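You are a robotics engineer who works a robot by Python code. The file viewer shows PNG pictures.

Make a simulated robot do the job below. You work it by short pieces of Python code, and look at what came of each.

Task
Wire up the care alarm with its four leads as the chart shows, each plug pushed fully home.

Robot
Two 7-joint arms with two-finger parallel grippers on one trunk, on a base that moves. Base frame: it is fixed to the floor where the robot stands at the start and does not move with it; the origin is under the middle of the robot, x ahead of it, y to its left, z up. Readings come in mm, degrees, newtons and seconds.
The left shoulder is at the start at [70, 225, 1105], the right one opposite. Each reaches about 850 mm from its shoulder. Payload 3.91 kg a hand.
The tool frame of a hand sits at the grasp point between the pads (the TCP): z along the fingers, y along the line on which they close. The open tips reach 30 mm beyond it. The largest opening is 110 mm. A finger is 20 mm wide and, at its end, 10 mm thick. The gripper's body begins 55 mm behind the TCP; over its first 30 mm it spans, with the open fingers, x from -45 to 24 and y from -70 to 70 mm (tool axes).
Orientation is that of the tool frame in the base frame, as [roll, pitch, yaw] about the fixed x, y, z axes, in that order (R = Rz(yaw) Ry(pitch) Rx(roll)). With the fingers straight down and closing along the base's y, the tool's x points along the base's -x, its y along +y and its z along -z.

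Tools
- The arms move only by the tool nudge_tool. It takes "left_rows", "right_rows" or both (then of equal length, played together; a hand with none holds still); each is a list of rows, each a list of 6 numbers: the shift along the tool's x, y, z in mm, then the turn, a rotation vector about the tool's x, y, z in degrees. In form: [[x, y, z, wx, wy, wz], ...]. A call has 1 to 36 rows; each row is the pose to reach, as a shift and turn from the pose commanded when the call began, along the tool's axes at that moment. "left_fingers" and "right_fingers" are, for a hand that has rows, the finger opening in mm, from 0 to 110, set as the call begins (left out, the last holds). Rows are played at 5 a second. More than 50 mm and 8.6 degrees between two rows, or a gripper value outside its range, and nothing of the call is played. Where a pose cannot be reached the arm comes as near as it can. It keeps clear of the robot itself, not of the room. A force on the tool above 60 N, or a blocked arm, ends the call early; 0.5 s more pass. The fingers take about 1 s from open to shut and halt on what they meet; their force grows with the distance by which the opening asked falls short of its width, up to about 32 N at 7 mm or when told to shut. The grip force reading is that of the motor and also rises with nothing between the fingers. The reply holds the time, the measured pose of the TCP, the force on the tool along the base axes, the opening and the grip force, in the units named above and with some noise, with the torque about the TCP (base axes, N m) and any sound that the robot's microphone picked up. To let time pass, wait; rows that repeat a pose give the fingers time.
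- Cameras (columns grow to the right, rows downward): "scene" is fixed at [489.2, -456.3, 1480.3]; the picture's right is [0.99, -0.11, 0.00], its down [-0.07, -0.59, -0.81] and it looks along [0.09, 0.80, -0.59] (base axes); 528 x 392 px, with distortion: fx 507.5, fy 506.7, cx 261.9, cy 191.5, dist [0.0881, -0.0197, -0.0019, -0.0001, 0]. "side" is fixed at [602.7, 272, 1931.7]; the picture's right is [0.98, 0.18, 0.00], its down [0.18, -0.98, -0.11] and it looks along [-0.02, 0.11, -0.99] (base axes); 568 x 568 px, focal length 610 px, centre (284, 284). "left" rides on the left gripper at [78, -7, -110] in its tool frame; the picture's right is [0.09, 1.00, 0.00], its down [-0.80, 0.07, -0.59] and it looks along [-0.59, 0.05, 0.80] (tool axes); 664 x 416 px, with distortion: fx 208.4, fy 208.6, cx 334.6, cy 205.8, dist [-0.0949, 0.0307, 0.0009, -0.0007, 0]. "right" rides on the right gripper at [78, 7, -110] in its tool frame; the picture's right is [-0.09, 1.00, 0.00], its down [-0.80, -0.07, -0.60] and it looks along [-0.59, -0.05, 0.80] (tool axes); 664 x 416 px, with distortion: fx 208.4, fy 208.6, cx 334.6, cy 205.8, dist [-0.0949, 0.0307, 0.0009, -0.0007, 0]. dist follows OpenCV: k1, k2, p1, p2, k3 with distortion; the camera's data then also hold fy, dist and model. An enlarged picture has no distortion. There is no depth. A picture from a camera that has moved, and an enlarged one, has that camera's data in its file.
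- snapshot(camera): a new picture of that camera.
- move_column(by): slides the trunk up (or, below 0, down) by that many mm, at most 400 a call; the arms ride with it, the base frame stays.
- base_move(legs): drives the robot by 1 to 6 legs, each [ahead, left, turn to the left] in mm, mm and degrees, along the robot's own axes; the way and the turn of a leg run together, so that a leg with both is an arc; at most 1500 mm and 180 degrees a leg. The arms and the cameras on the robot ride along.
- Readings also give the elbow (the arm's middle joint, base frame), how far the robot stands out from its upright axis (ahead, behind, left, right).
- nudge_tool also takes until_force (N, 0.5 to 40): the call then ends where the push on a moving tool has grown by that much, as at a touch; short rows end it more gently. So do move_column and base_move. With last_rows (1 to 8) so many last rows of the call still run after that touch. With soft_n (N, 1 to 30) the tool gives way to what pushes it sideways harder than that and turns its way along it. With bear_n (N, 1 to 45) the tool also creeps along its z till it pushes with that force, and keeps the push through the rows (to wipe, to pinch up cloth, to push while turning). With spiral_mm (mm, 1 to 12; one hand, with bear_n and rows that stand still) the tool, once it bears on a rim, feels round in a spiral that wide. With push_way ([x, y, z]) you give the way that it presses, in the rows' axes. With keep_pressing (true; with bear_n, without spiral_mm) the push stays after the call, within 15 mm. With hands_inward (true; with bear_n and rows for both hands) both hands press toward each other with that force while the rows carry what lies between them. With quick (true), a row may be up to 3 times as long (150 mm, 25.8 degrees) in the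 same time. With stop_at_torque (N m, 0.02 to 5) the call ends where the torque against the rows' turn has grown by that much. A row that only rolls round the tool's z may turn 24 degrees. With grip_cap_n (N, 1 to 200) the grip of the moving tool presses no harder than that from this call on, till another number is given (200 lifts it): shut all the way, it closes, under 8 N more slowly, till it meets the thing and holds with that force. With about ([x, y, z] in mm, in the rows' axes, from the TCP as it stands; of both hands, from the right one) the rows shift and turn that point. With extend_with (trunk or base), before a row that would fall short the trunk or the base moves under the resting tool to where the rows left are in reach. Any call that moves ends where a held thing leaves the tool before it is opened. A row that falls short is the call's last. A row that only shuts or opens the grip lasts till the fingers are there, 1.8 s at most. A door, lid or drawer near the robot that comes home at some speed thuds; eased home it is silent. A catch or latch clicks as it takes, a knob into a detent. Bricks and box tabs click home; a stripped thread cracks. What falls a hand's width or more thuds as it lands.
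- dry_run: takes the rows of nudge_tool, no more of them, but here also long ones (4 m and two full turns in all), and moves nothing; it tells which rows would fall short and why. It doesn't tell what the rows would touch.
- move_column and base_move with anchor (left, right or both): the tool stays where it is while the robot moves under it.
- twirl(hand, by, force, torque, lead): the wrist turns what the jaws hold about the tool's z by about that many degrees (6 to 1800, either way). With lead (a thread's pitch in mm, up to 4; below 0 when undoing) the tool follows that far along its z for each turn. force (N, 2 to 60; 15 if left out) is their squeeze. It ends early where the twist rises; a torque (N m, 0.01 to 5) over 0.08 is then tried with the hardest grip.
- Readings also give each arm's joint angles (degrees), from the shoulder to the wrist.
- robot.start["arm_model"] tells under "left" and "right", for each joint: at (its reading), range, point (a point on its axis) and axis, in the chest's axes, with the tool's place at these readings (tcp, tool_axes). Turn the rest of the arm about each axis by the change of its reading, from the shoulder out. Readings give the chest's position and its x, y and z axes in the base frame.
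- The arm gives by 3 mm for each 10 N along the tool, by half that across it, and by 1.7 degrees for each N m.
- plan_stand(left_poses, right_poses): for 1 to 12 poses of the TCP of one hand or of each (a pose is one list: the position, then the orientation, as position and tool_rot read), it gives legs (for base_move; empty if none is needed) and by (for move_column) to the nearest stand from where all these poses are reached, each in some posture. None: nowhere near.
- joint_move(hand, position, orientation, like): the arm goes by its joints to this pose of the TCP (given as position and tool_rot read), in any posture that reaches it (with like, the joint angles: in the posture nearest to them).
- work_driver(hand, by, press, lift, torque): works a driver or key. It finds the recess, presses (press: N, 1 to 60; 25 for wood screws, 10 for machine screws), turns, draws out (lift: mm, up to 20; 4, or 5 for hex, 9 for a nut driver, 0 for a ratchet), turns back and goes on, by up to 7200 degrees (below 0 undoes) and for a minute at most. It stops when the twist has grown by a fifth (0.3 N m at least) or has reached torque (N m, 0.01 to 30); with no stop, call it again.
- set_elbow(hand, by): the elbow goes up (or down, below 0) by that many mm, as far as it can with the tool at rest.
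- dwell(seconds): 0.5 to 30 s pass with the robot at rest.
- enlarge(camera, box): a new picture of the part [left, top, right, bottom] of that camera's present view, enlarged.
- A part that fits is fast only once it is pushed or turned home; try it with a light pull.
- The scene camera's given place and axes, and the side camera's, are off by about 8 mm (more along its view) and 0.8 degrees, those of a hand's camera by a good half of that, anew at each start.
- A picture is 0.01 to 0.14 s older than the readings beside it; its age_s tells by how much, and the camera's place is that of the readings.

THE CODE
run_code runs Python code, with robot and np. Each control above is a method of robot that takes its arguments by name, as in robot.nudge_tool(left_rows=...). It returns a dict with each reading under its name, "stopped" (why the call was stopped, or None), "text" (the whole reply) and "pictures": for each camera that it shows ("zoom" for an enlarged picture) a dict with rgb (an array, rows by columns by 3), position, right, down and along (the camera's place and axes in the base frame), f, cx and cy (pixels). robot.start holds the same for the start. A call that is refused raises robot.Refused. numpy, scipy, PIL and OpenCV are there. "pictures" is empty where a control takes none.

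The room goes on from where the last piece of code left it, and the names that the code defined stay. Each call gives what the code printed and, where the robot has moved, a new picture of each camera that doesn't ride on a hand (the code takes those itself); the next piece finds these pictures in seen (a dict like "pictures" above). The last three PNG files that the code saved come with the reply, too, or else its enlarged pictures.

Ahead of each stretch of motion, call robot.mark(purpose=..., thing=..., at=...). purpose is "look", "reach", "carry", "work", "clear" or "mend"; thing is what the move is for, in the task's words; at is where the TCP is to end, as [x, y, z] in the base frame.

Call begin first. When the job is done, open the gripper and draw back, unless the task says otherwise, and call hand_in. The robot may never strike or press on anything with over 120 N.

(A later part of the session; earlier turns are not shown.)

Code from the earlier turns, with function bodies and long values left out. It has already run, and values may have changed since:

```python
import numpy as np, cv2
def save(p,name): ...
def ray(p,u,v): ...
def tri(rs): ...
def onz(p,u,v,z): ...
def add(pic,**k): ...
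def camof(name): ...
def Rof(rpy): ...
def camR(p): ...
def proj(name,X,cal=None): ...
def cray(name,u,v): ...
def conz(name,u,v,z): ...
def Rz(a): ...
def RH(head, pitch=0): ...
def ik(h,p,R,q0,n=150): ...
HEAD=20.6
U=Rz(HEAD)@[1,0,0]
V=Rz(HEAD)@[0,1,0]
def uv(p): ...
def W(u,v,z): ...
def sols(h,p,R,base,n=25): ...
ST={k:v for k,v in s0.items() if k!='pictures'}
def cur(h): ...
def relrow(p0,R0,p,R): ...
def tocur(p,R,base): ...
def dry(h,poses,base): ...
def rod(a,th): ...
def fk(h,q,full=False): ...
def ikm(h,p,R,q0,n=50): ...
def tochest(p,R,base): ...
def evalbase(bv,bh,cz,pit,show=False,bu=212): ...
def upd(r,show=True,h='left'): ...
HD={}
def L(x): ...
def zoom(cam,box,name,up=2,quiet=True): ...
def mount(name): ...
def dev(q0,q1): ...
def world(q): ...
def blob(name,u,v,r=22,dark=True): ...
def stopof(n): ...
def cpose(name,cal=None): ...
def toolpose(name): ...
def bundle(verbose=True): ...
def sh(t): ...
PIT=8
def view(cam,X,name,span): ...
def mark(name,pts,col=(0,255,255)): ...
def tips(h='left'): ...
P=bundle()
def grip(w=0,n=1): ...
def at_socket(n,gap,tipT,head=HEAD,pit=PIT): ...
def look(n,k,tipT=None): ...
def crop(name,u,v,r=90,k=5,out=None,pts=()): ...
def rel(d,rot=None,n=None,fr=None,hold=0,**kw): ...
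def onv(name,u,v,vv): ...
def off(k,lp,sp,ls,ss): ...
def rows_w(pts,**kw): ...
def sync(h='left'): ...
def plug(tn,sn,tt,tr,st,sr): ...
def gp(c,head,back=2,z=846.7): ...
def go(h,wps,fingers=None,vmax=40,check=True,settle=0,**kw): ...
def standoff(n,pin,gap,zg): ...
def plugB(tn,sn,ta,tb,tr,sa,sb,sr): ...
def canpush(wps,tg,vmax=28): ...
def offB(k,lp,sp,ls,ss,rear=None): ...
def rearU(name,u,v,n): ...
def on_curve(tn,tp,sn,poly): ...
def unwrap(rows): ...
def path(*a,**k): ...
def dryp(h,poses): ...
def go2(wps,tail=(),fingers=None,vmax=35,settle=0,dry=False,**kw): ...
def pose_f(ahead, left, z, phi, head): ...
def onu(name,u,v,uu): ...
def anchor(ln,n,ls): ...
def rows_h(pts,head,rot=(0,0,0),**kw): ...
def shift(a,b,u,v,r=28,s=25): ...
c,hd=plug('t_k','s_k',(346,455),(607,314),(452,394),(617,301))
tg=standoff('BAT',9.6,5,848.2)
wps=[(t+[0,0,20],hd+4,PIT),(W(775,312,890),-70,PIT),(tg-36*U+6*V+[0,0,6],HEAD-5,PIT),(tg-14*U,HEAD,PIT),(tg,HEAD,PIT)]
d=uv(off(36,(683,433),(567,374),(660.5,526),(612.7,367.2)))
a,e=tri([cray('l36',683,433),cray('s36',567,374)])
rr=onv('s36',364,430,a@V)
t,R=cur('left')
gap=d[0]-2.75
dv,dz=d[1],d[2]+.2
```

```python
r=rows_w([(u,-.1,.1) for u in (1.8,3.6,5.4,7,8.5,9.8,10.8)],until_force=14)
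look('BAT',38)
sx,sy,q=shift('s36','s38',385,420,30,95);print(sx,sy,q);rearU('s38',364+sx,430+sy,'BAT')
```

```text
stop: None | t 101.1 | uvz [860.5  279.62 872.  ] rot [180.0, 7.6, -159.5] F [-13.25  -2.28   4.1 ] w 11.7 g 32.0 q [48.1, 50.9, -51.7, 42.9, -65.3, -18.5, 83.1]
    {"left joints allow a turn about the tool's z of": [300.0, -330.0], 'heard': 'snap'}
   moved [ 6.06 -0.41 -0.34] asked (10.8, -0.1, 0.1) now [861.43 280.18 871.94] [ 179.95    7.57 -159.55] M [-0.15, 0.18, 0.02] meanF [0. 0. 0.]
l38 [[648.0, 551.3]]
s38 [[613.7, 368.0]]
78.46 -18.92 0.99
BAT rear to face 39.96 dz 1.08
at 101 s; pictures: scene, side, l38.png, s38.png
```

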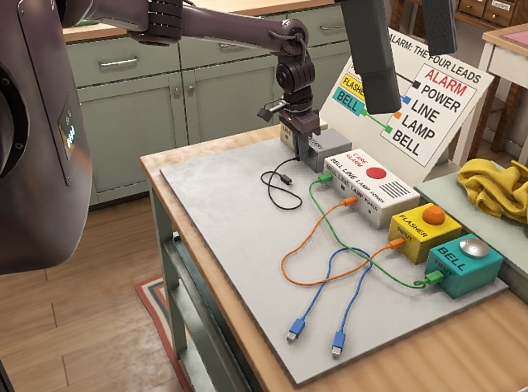

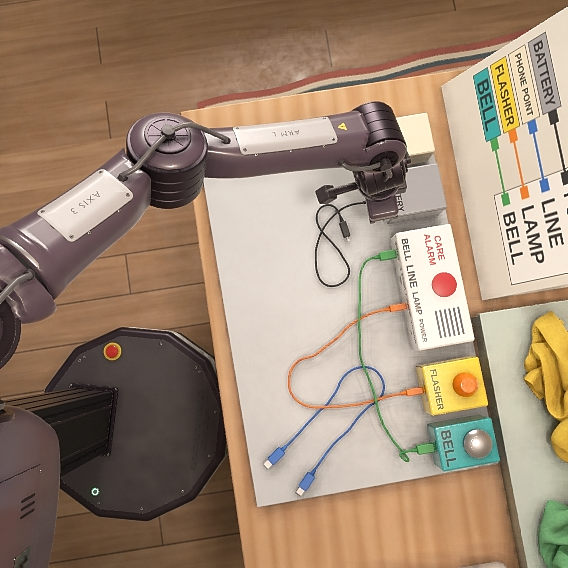

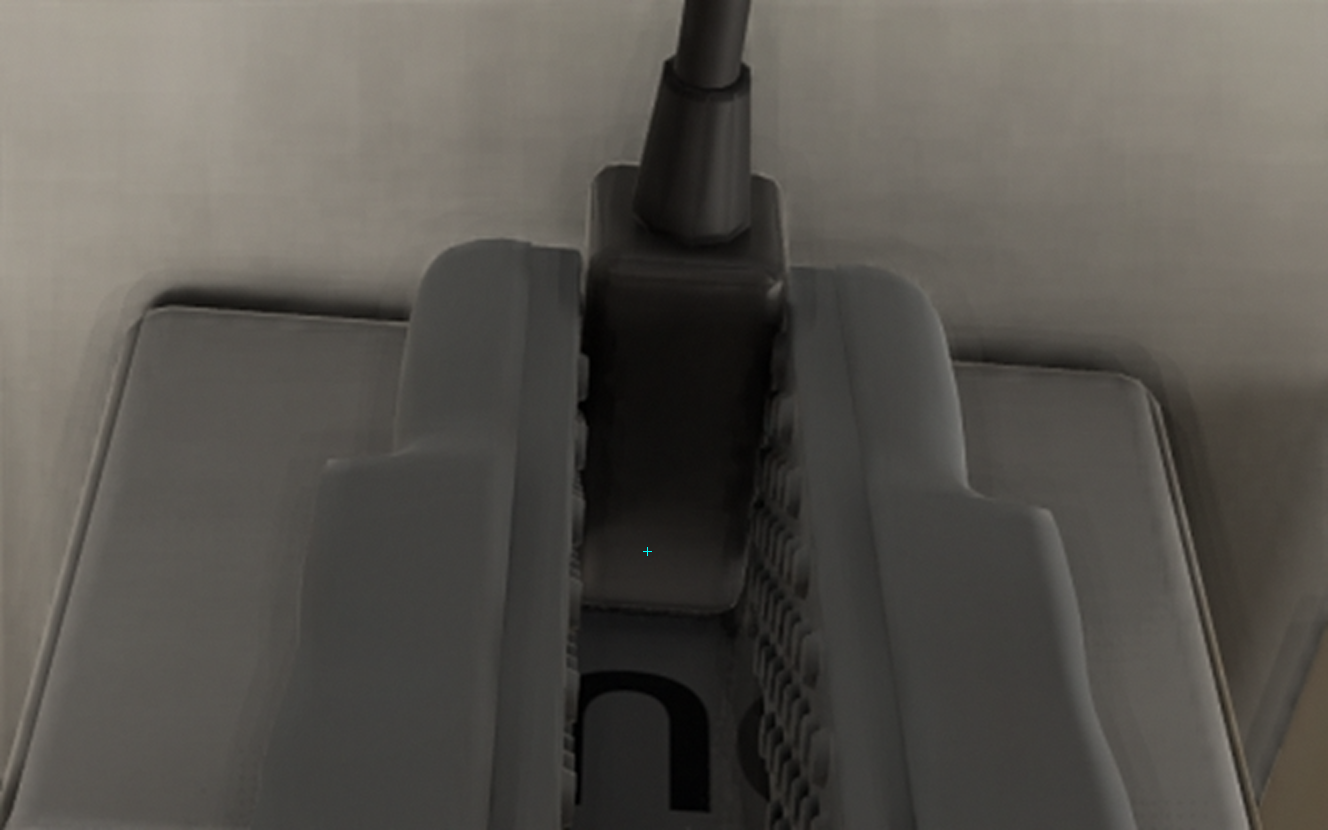

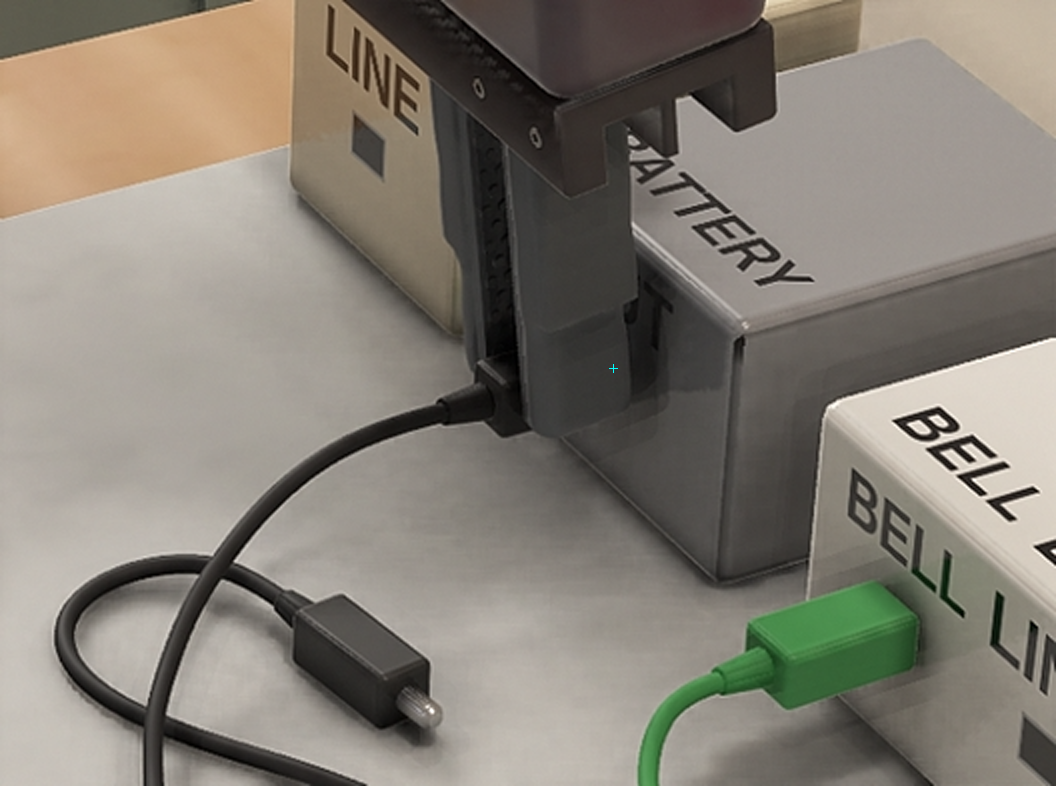

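```python
r=rows_w([(-3.5,0,0),(-6.8,0,0),(-6.8,0,0),(-6.8,0,0)])
view('scene',P['BAT']-20*U,'s39',90);print(shift('s38','s39',465,405,30))
view('side',W(780,215,820),'t40',220);view('scene',W(785,215,825),'s40',200)
```

```text
stop: None | t 102.0 | uvz [860.24 279.5  871.7 ] rot [179.8, 8.2, -159.5] F [-2.17 -0.36  0.3 ] w 11.7 g 31.8 q [46.5, 52.3, -51.0, 46.2, -64.7, -18.6, 84.6]
    {'left_mean force': [-2.02, -0.94, 0.77], 'right_mean force': [-0.27, 0.22, -0.36], "left joints allow a turn about the tool's z of": [300.0, -330.0]}
   moved [-0.29 -0.13 -0.  ] asked (-6.8, 0, 0) now [861.14 280.05 871.94] [ 179.81    8.23 -159.49] M [-0.03, 0.04, -0.03] meanF [-2.22 -0.17  0.77]
(0.31, 1.97, 1.0)
at 102 s; pictures: scene, side, s39.png, t40.png, s40.png
```

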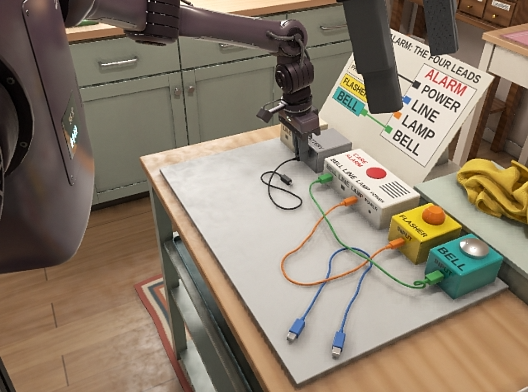

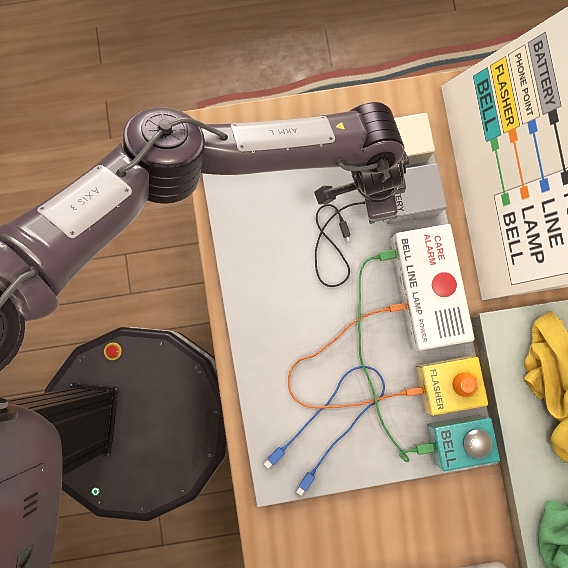

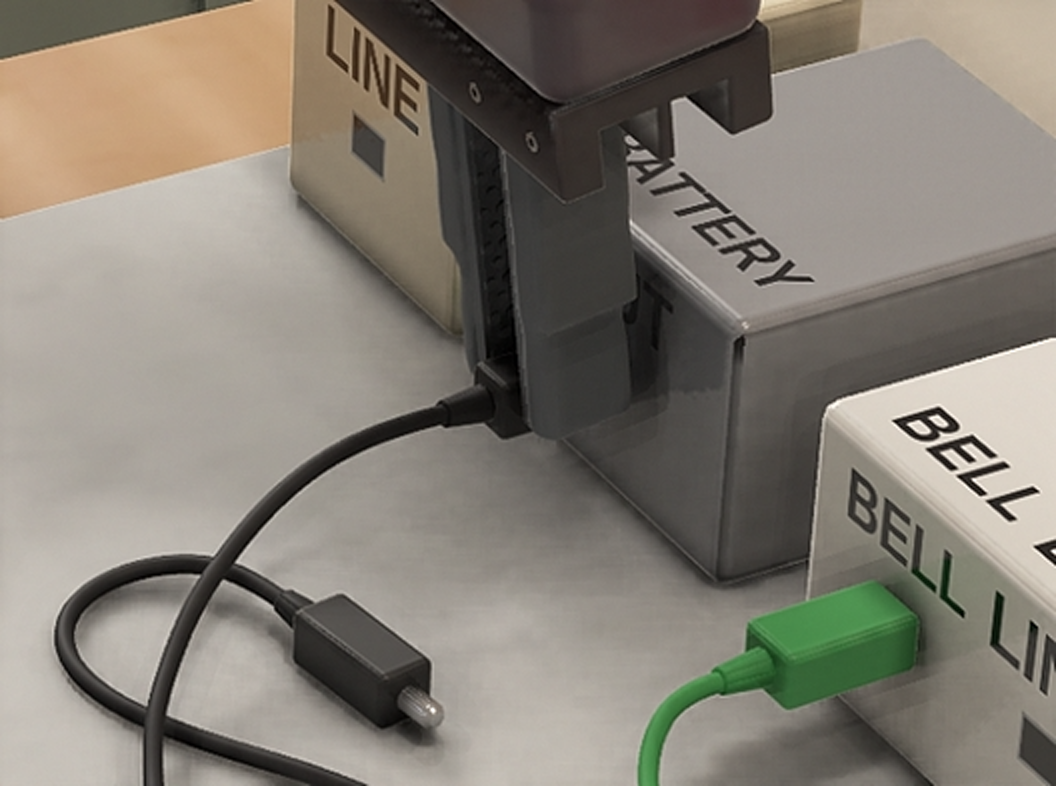

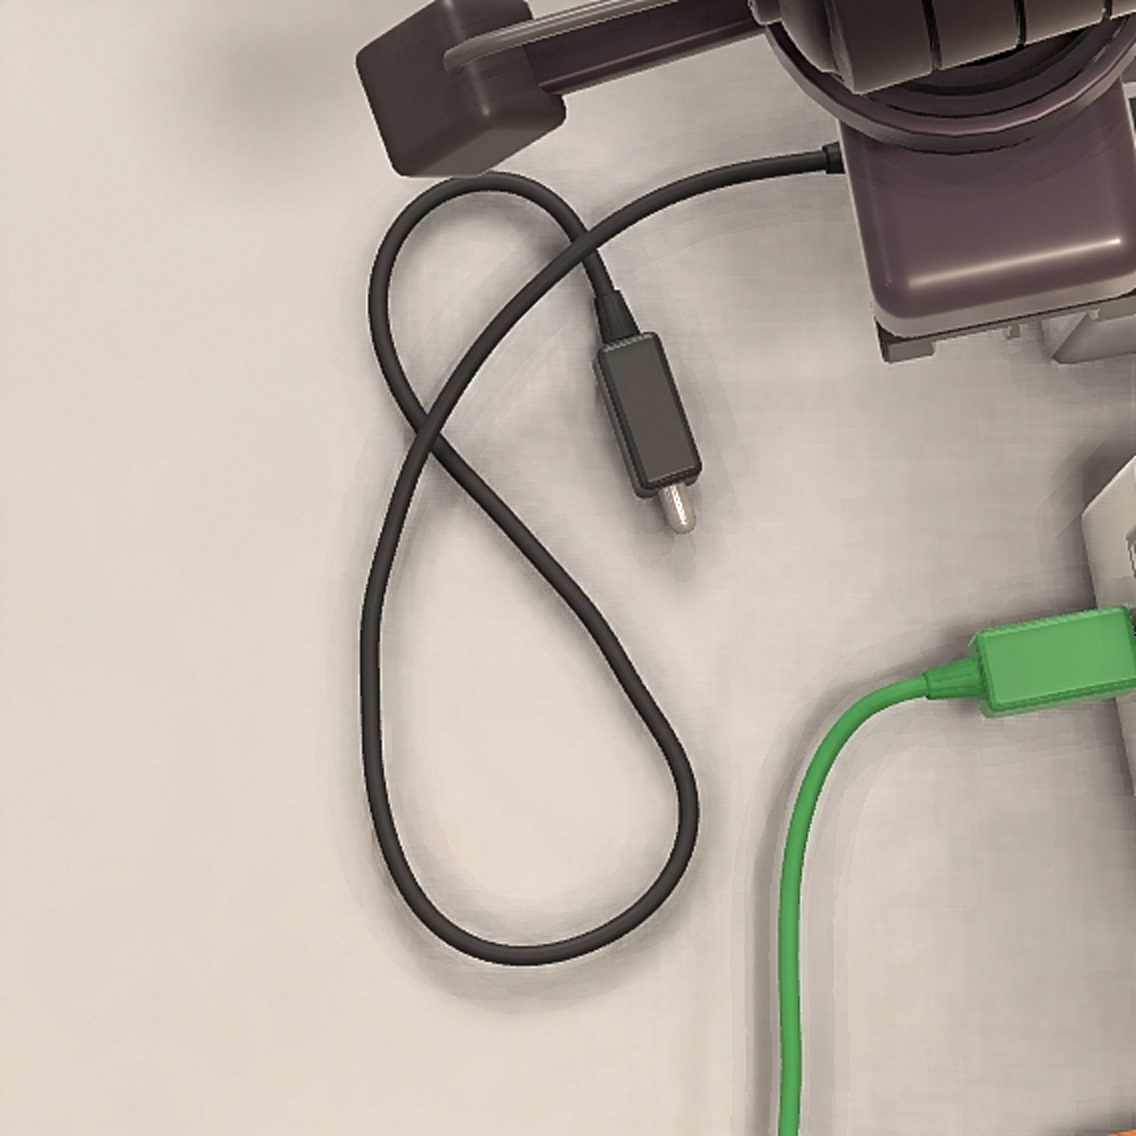

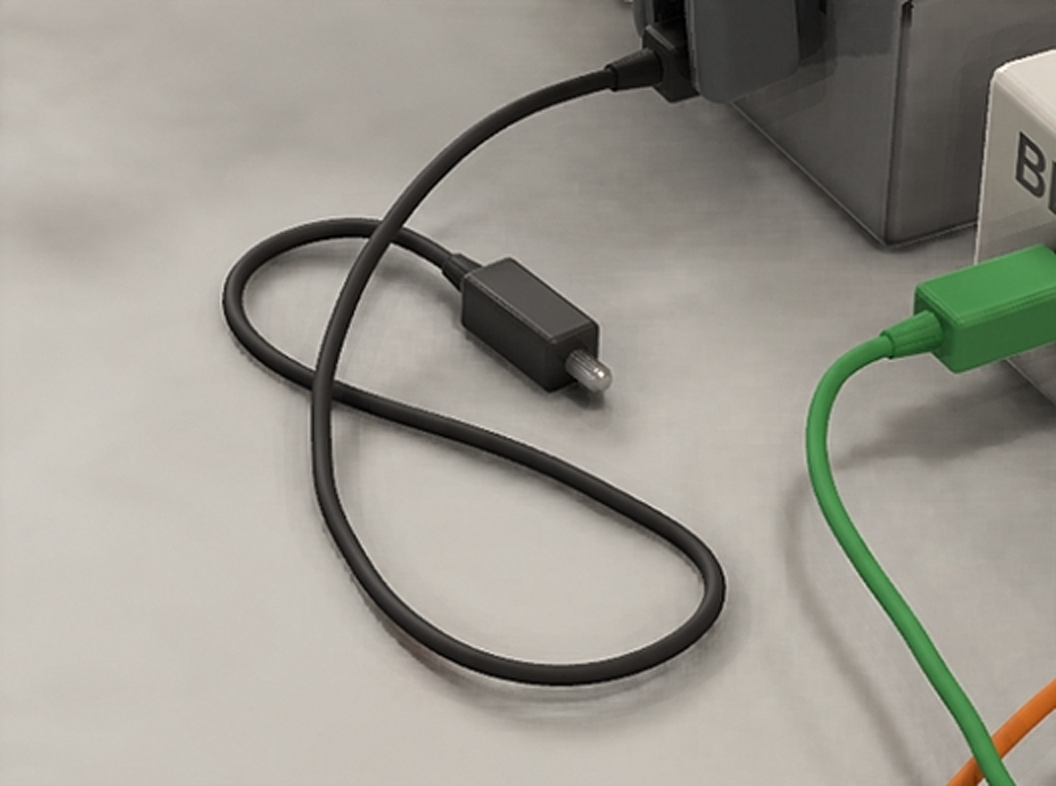

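```python
r=rows_w([(-2.4,0,0),(-2.4,0,0),(-2.4,0,0)])
view('scene',P['BAT']-20*U,'s41',90);sx,sy,q=shift('s38','s41',465,405,30);print(sx,sy,q)
c,hd=plug('t40','s40',(681,519),(608,293),(598,378),(453,264));print(uv(c),hd)
g=gp(c,hd,z=847.2);t,R=cur('left');HD['left']=HEAD
wps=[(t+[0,0,30]-4*U,HEAD-3,PIT),(t*.4+g*.6+[0,0,45],-40,PIT),(g+[0,0,34],hd+2,PIT),(g+[0,0,15],hd,PIT),(g,hd,PIT)]
tg=standoff('aPOW',9.6,4,846.5)
seq=[(p,RH(a,b)) for p,a,b in wps]+[(g+[0,0,25],RH(hd+5,PIT)),(W(790,130,897),RH(-20,PIT)),(tg-20*U+[0,0,10],RH(HEAD,PIT)),(tg+25*U,RH(HEAD,PIT))]
d=dryp('left',seq);print(d)
if abs(sx)<1.5 and 'every row' in d and go2(wps,dry=True,vmax=35):
    robot.mark(purpose='clear',thing="black plug in the battery's socket",at=L(t+[0,0,30]))
    grip(24);sync()
    robot.mark(purpose='reach',thing='black lead, alarm-end plug',at=L(g))
    r=go2(wps,vmax=35)
    view('left',c+Rz(hd)@[10,0,0],'l42',90);view('scene',c+[0,0,10],'s42',110)
```

```text
stop: None | t 102.7 | uvz [860.02 279.48 871.6 ] rot [179.9, 8.5, -159.3] F [ 2.63  0.19 -0.5 ] w 11.7 g 32.0 q [45.7, 53.0, -50.7, 47.7, -64.3, -18.6, 85.3]
    {'left_mean force': [2.73, 1.18, 0.18], 'right_mean force': [0.06, -0.19, -0.15], "left joints allow a turn about the tool's z of": [300.0, -330.0]}
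   moved [-0.43  0.29 -0.54] asked (-2.4, 0, 0) now [860.7  280.35 871.4 ] [ 179.88    8.52 -159.34] M [0.04, -0.07, 0.06] meanF [2.97 0.14 0.18]
0.6 3.42 0.99
tip [804.24 220.93 818.78] rear [798.32 267.35 819.11] [0.2 0.2 0.  0. ] len 46.799592008798754
[801.48 242.55 818.5 ] -62.135524387684576
every row is in reach
14 every row is in reach
stop: None | t 103.7 | uvz [859.02 281.35 870.4 ] rot [179.7, 8.2, -159.4] F [ 0.14  0.37 -0.3 ] w 23.7 g 0.0 q [45.9, 52.8, -50.8, 47.4, -64.8, -18.9, 85.4]
    {'left_mean force': [1.41, 0.49, -0.45], 'right_mean force': [-0.16, -0.02, -0.19], "left joints allow a turn about the tool's z of": [300.0, -330.0]}
stop: None | t 107.0 | uvz [800.08 246.78 849.9 ] rot [179.9, 8.1, 117.9] F [-0.12  0.26 -0.2 ] w 23.7 g 0.1 q [47.1, 58.3, -65.8, 57.4, -64.5, -2.6, 14.7]
    {"left joints allow a turn about the tool's z of": [220.0, -360.0]}
   at [800.72 246.25 849.68] aim [800.79 247.99 847.2 ]
at 107 s; pictures: scene, side, s41.png, l42.png, s42.png
```

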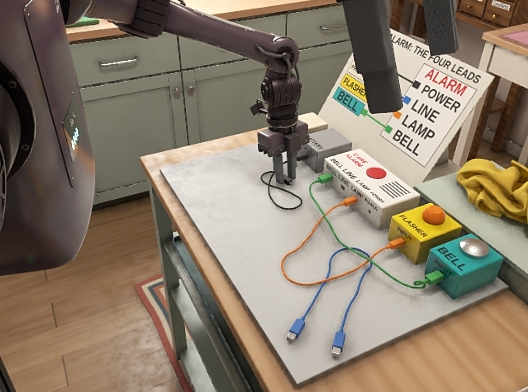

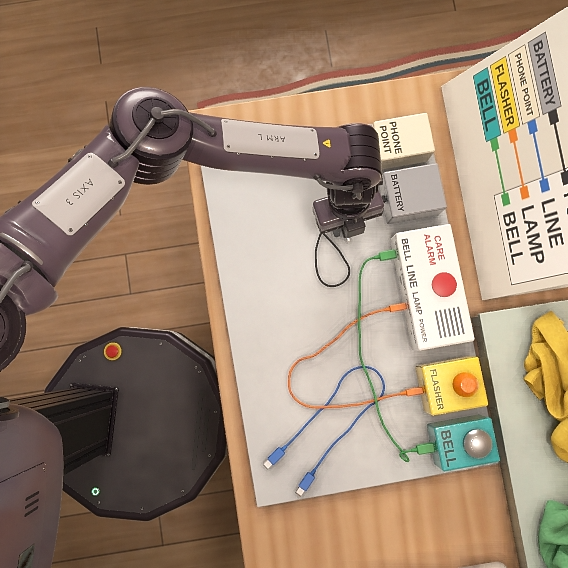

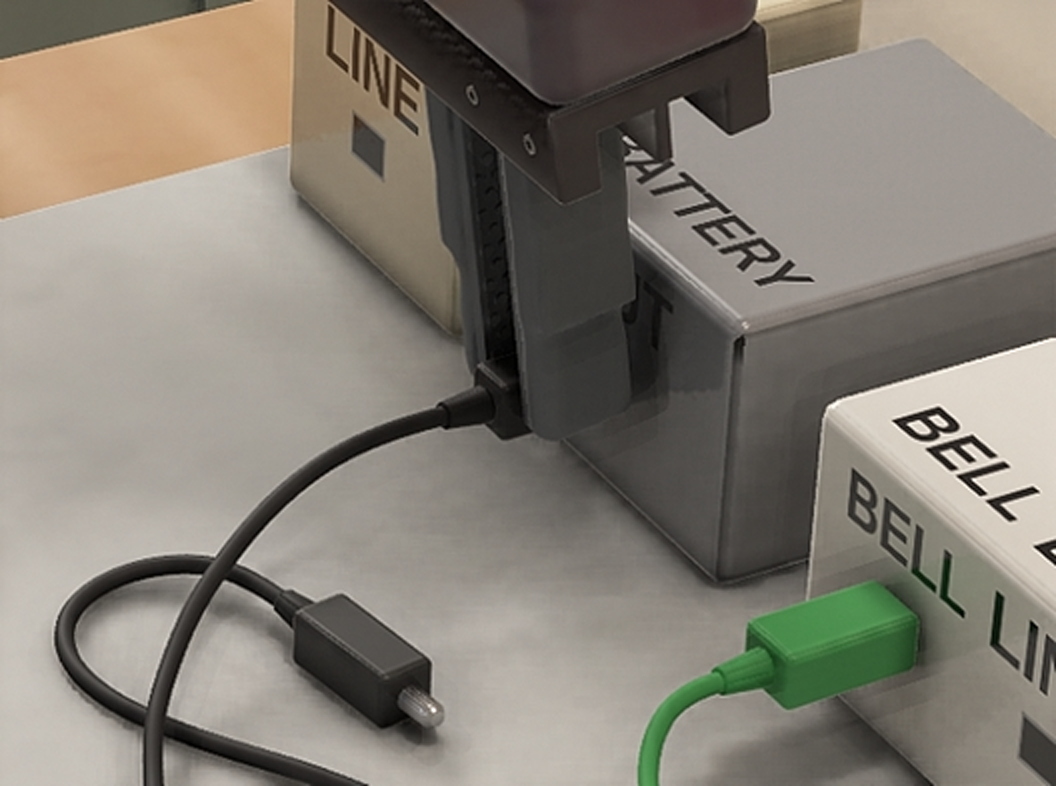

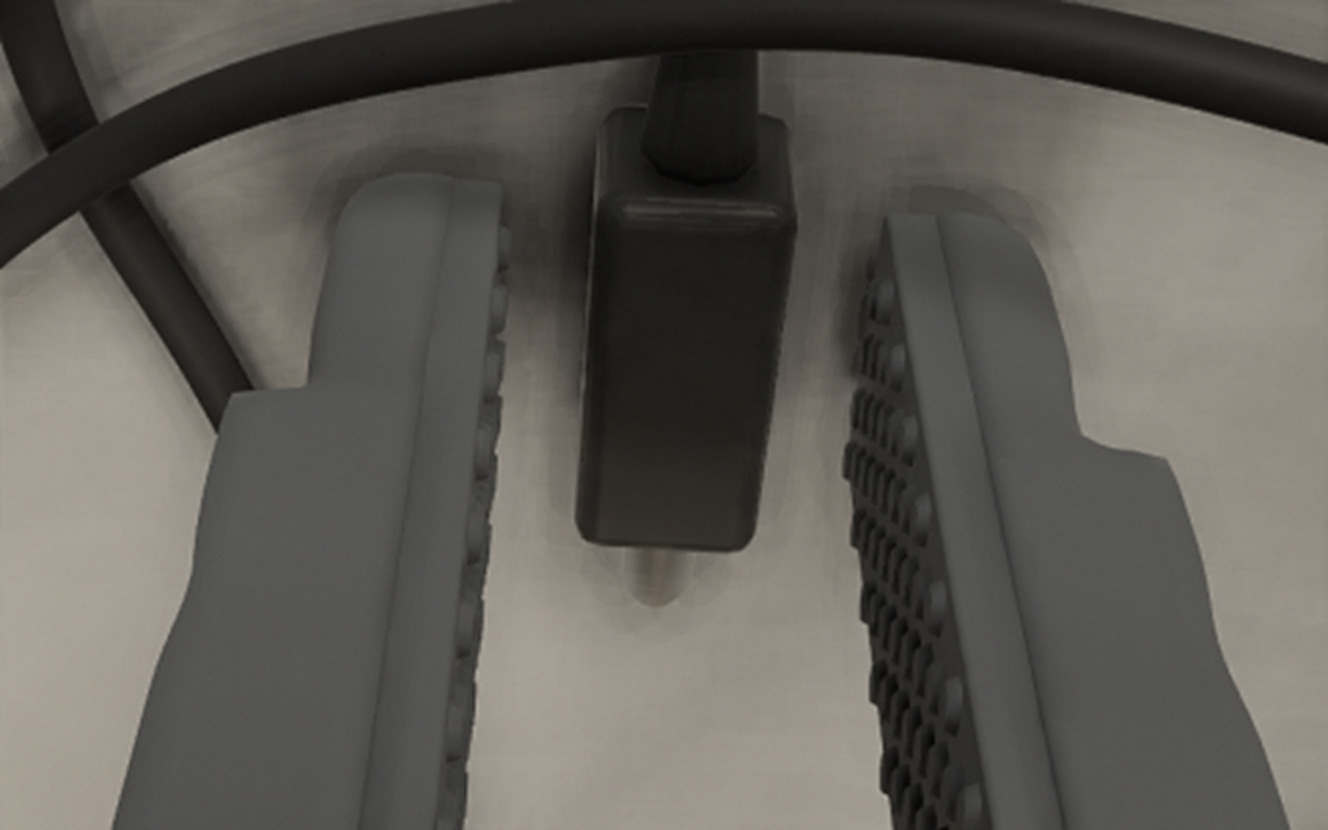

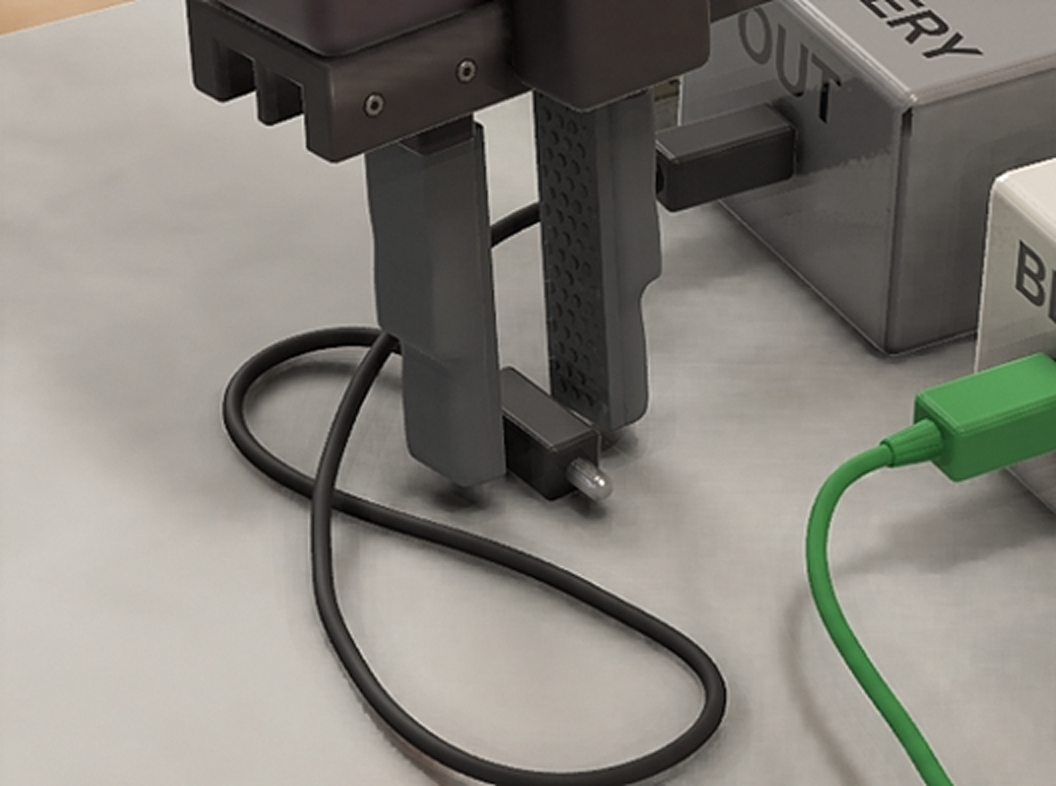

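```python
r=upd(robot.nudge_tool(left_rows=[[1,0,1.8,0,0,0]]*4,left_fingers=0));t,R=sync();print(uv(t))
view('left',c+Rz(hd)@[10,0,0],'l43',90)
if 11<ST['left_width']<12.6 and ST['left_grasp_force']>25:
    tg=standoff('aPOW',9.6,4,t[2]-.6)
    wps=[(t+W(-3,-14,16),hd+2,PIT),(W(782,165,893),-32,PIT),(W(795,75,897),5,PIT),(tg-22*U+3*V+[0,0,10],HEAD-1,PIT),(tg-10*U,HEAD,PIT),(tg,HEAD,PIT)]
    if canpush(wps,tg):
        robot.mark(purpose='carry',thing="black plug to the alarm's POWER socket",at=L(tg))
        r=go('left',wps,vmax=28,settle=1)
        look('aPOW',44)
```

```text
stop: None | t 107.9 | uvz [800.88 246.9  847.5 ] rot [180.0, 8.2, 117.9] F [0.75 0.57 2.2 ] w 11.8 g 31.8 q [47.1, 58.1, -65.9, 56.8, -64.4, -2.4, 14.4]
    {'left_mean force': [0.08, 0.38, 1.04], 'right_mean force': [-0.02, -0.19, -0.13], "left joints allow a turn about the tool's z of": [220.0, -360.0]}
[801.76 246.65 847.13]
14 every row is in reach
stop: None | t 111.1 | uvz [841.67  34.26 871.4 ] rot [-179.9, 7.9, -159.8] F [ 1.16 -0.33 -0.5 ] w 11.9 g 31.9 q [49.8, 33.7, -56.1, 58.5, -69.6, -35.0, 111.6]
    {"left joints allow a turn about the tool's z of": [330.0, -230.0]}
   at [841.77  34.39 870.59] aim [844.9   33.56 870.83]
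l44 [[651.6, 531.1]]
s44 [[620.7, 356.7]]
at 111 s; pictures: scene, side, l43.png, l44.png, s44.png
```

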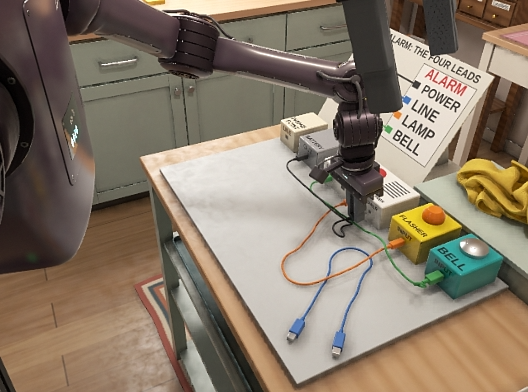

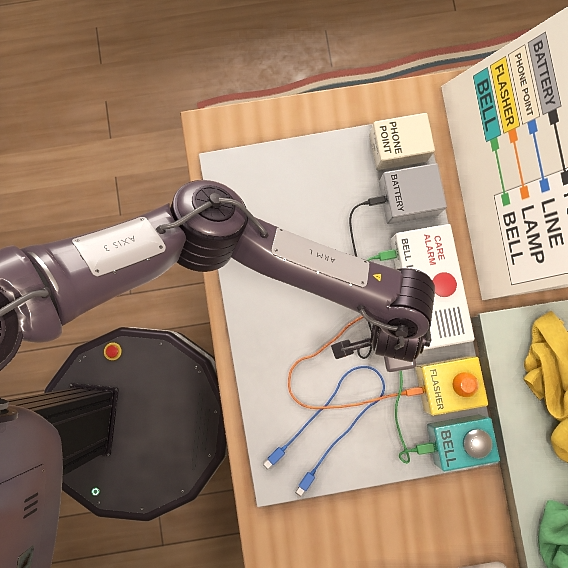

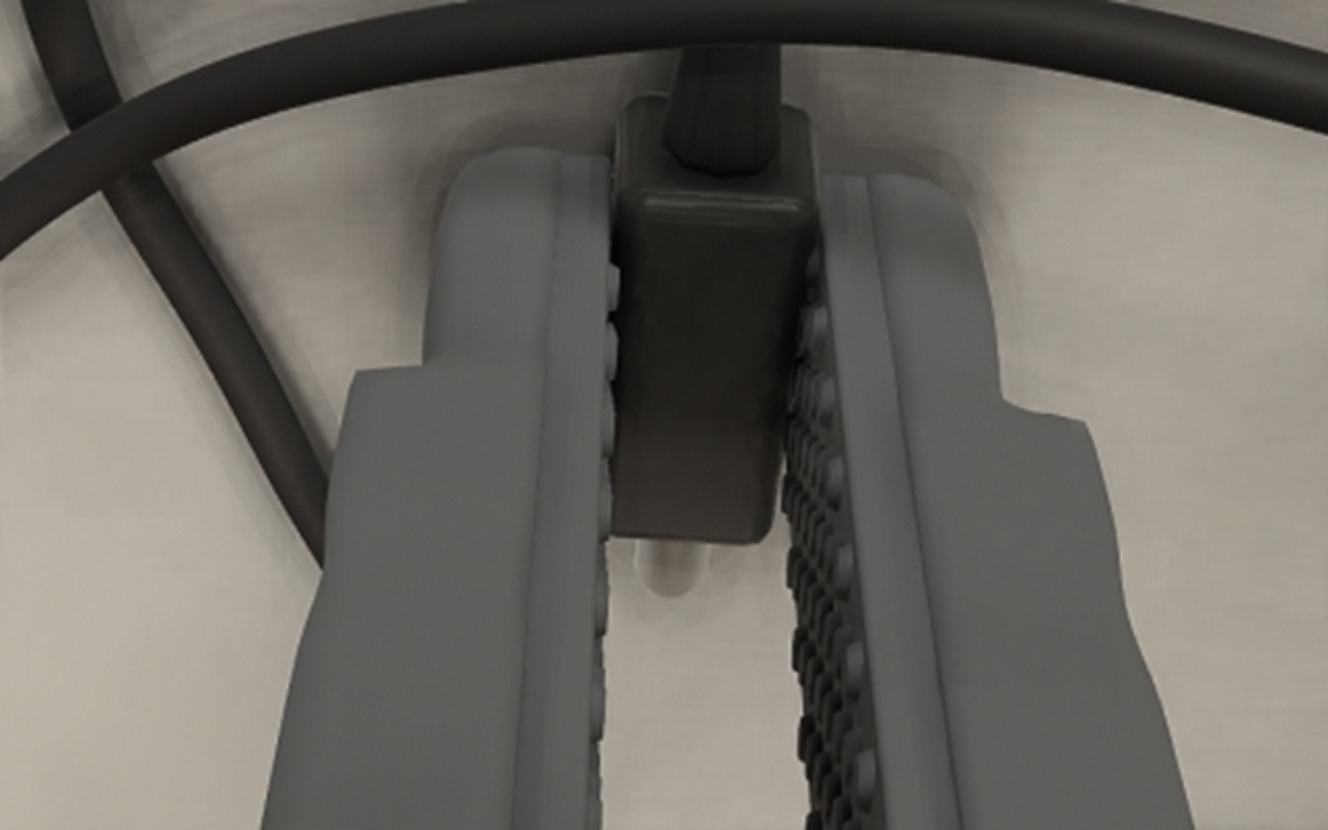

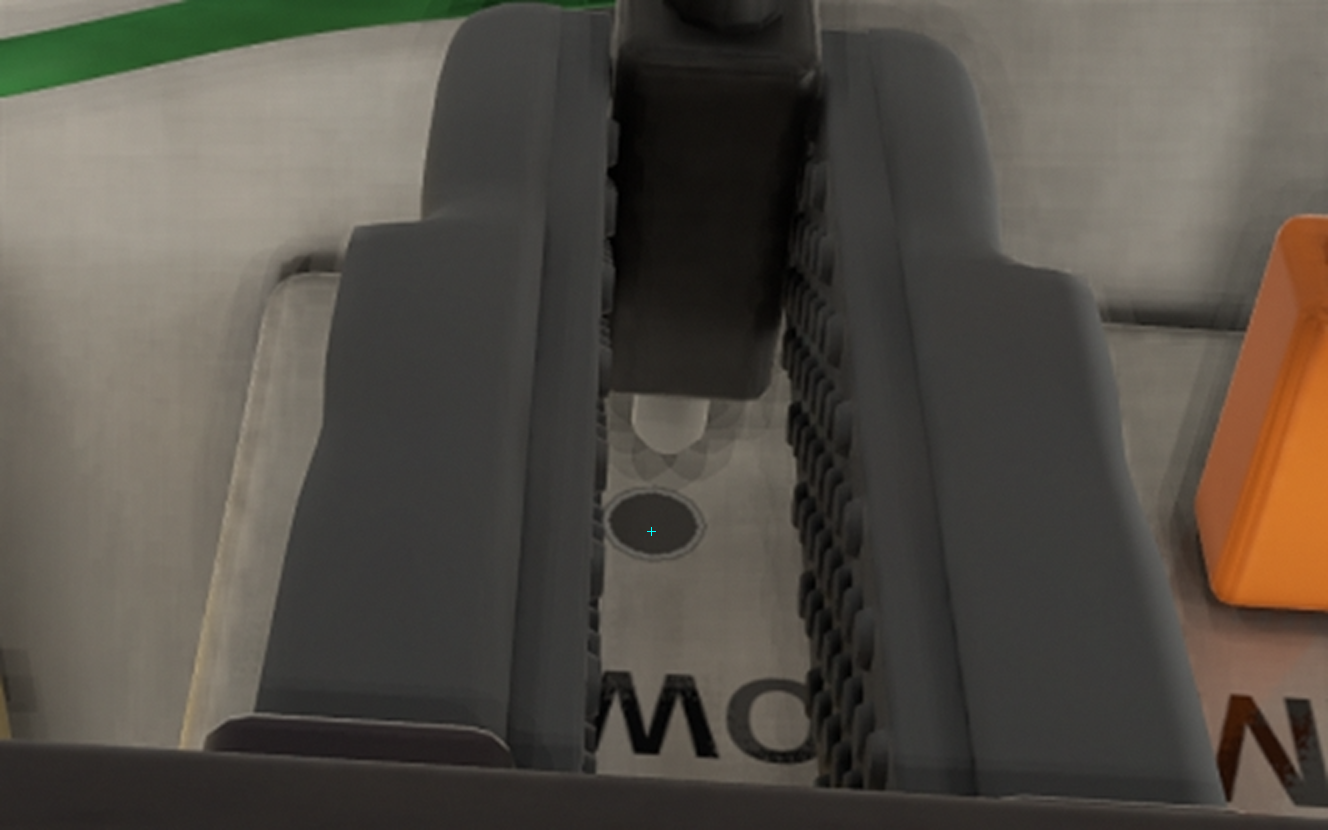

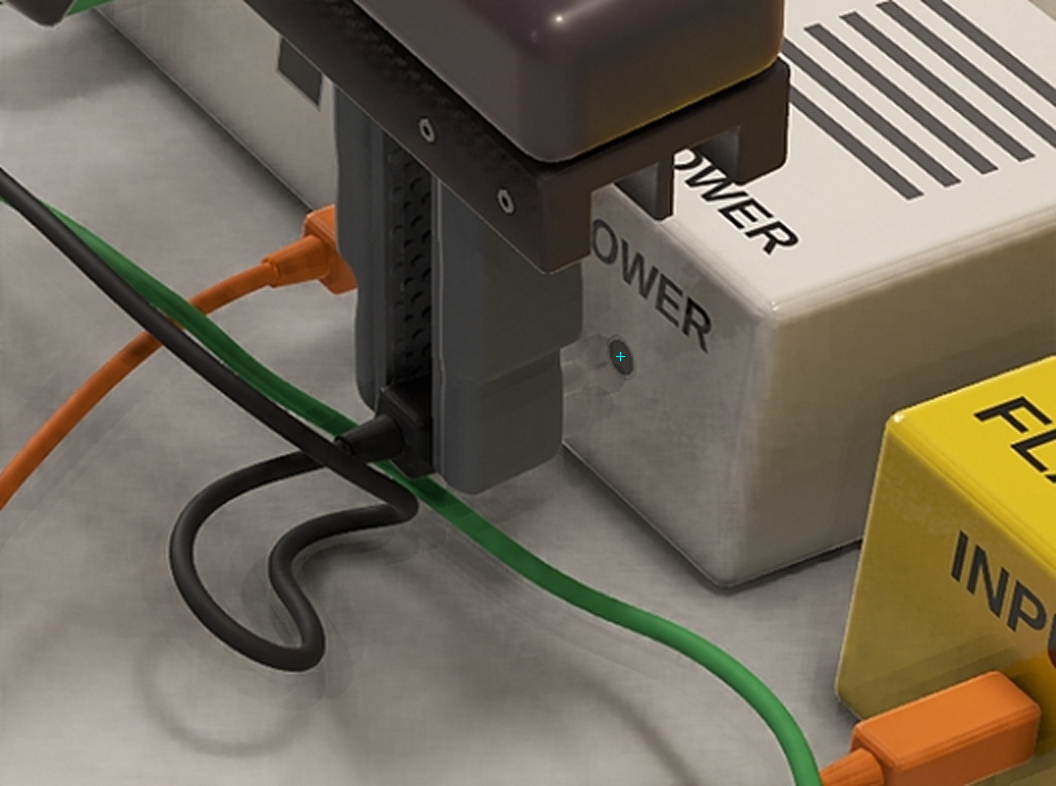

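```python
crop('s44',596,366,52,9);crop('l44',665,470,125,4)
```

```text
s44 origin 544 327 scale 9
l44 origin 540 376 scale 4
at 111 s; pictures: s44_c.png, l44_c.png
```

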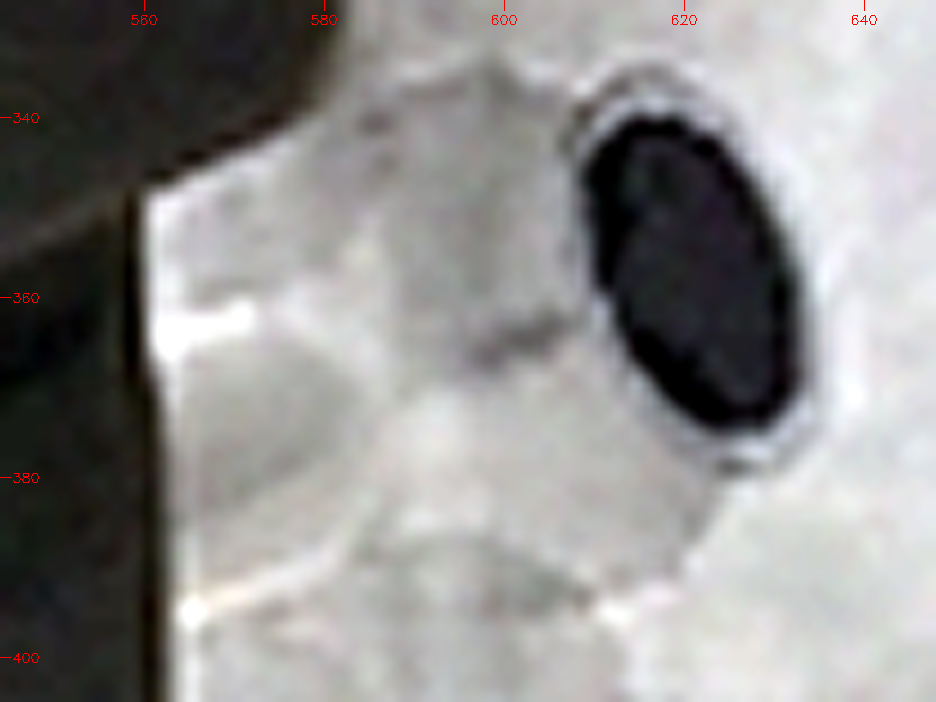

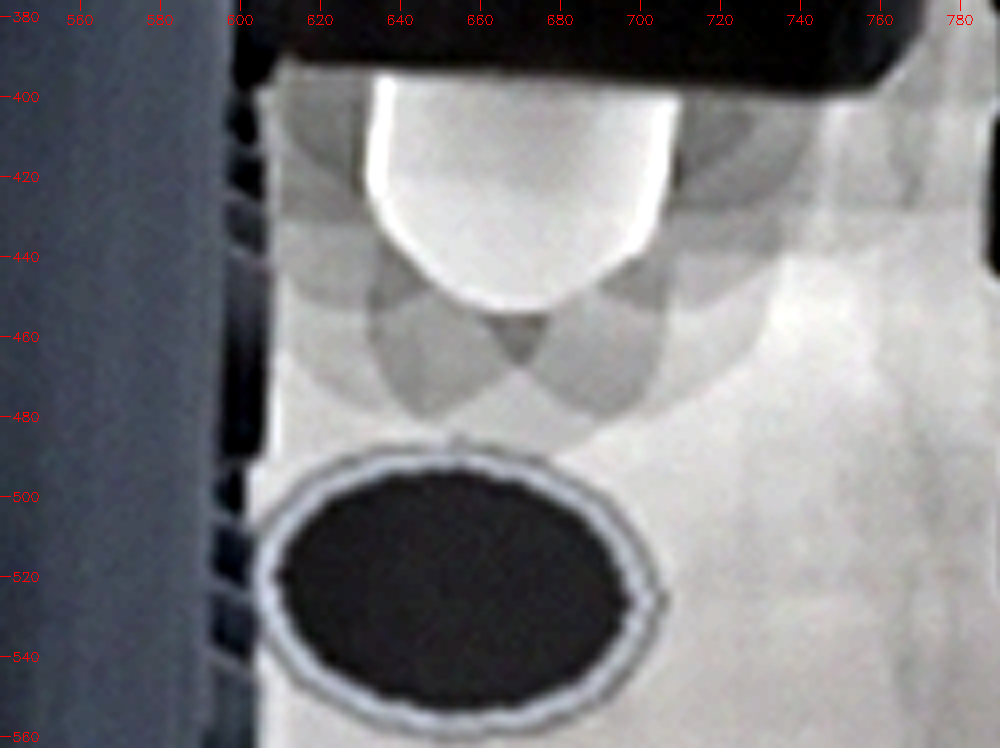

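```python
d=uv(off(44,(670,416.5),(571,377.5),(653,523.5),(621,357.3)))
a,e=tri([cray('l44',670,416.5),cray('s44',571,377.5)]);rr=onv('s44',343,447,a@V);print('pitch',np.degrees(np.arctan2(a[2]-rr[2],(a-rr)@U)),(a-rr)@U)
t,R=cur('left')
robot.mark(purpose='work',thing="black plug into the alarm's POWER socket",at=L(t+W(d[0]+6.9,d[1],d[2])))
gap=d[0]-2.75;dv,dz=d[1],d[2]+.2
r=rows_w([(gap*.35,dv*.8,dz*.8),(gap-1.7,dv,dz)]+[(gap+u,dv,dz) for u in (0,1.7,3.4,5)],until_force=8)
look('aPOW',45)
```

```text
pin [870.08  34.49 840.98] 0.3 hole [880.13  33.97 842.19] 0.26 pin->hole [10.05 -0.51  1.21]
pitch -2.811833007736402 47.31252852502334
stop: None | t 112.7 | uvz [854.54  34.12 870.8 ] rot [-180.0, 7.4, -159.5] F [-4.28 -0.31 -1.4 ] w 11.9 g 31.6 q [51.7, 31.7, -56.2, 53.8, -69.5, -34.4, 109.5]
    {"left joints allow a turn about the tool's z of": [330.0, -240.0]}
   moved [11.8   0.    0.24] asked (np.float64(12.298695824720703), np.float64(-0.5148619855902347), np.float64(1.412190855897802)) now [853.57  34.4  870.83] [ 179.96    7.43 -159.51] M [-0.06, 0.15, 0.0] meanF [0. 0. 0.]
l45 [[651.9, 544.4]]
s45 [[620.7, 356.7]]
at 113 s; pictures: scene, side, l45.png, s45.png
```

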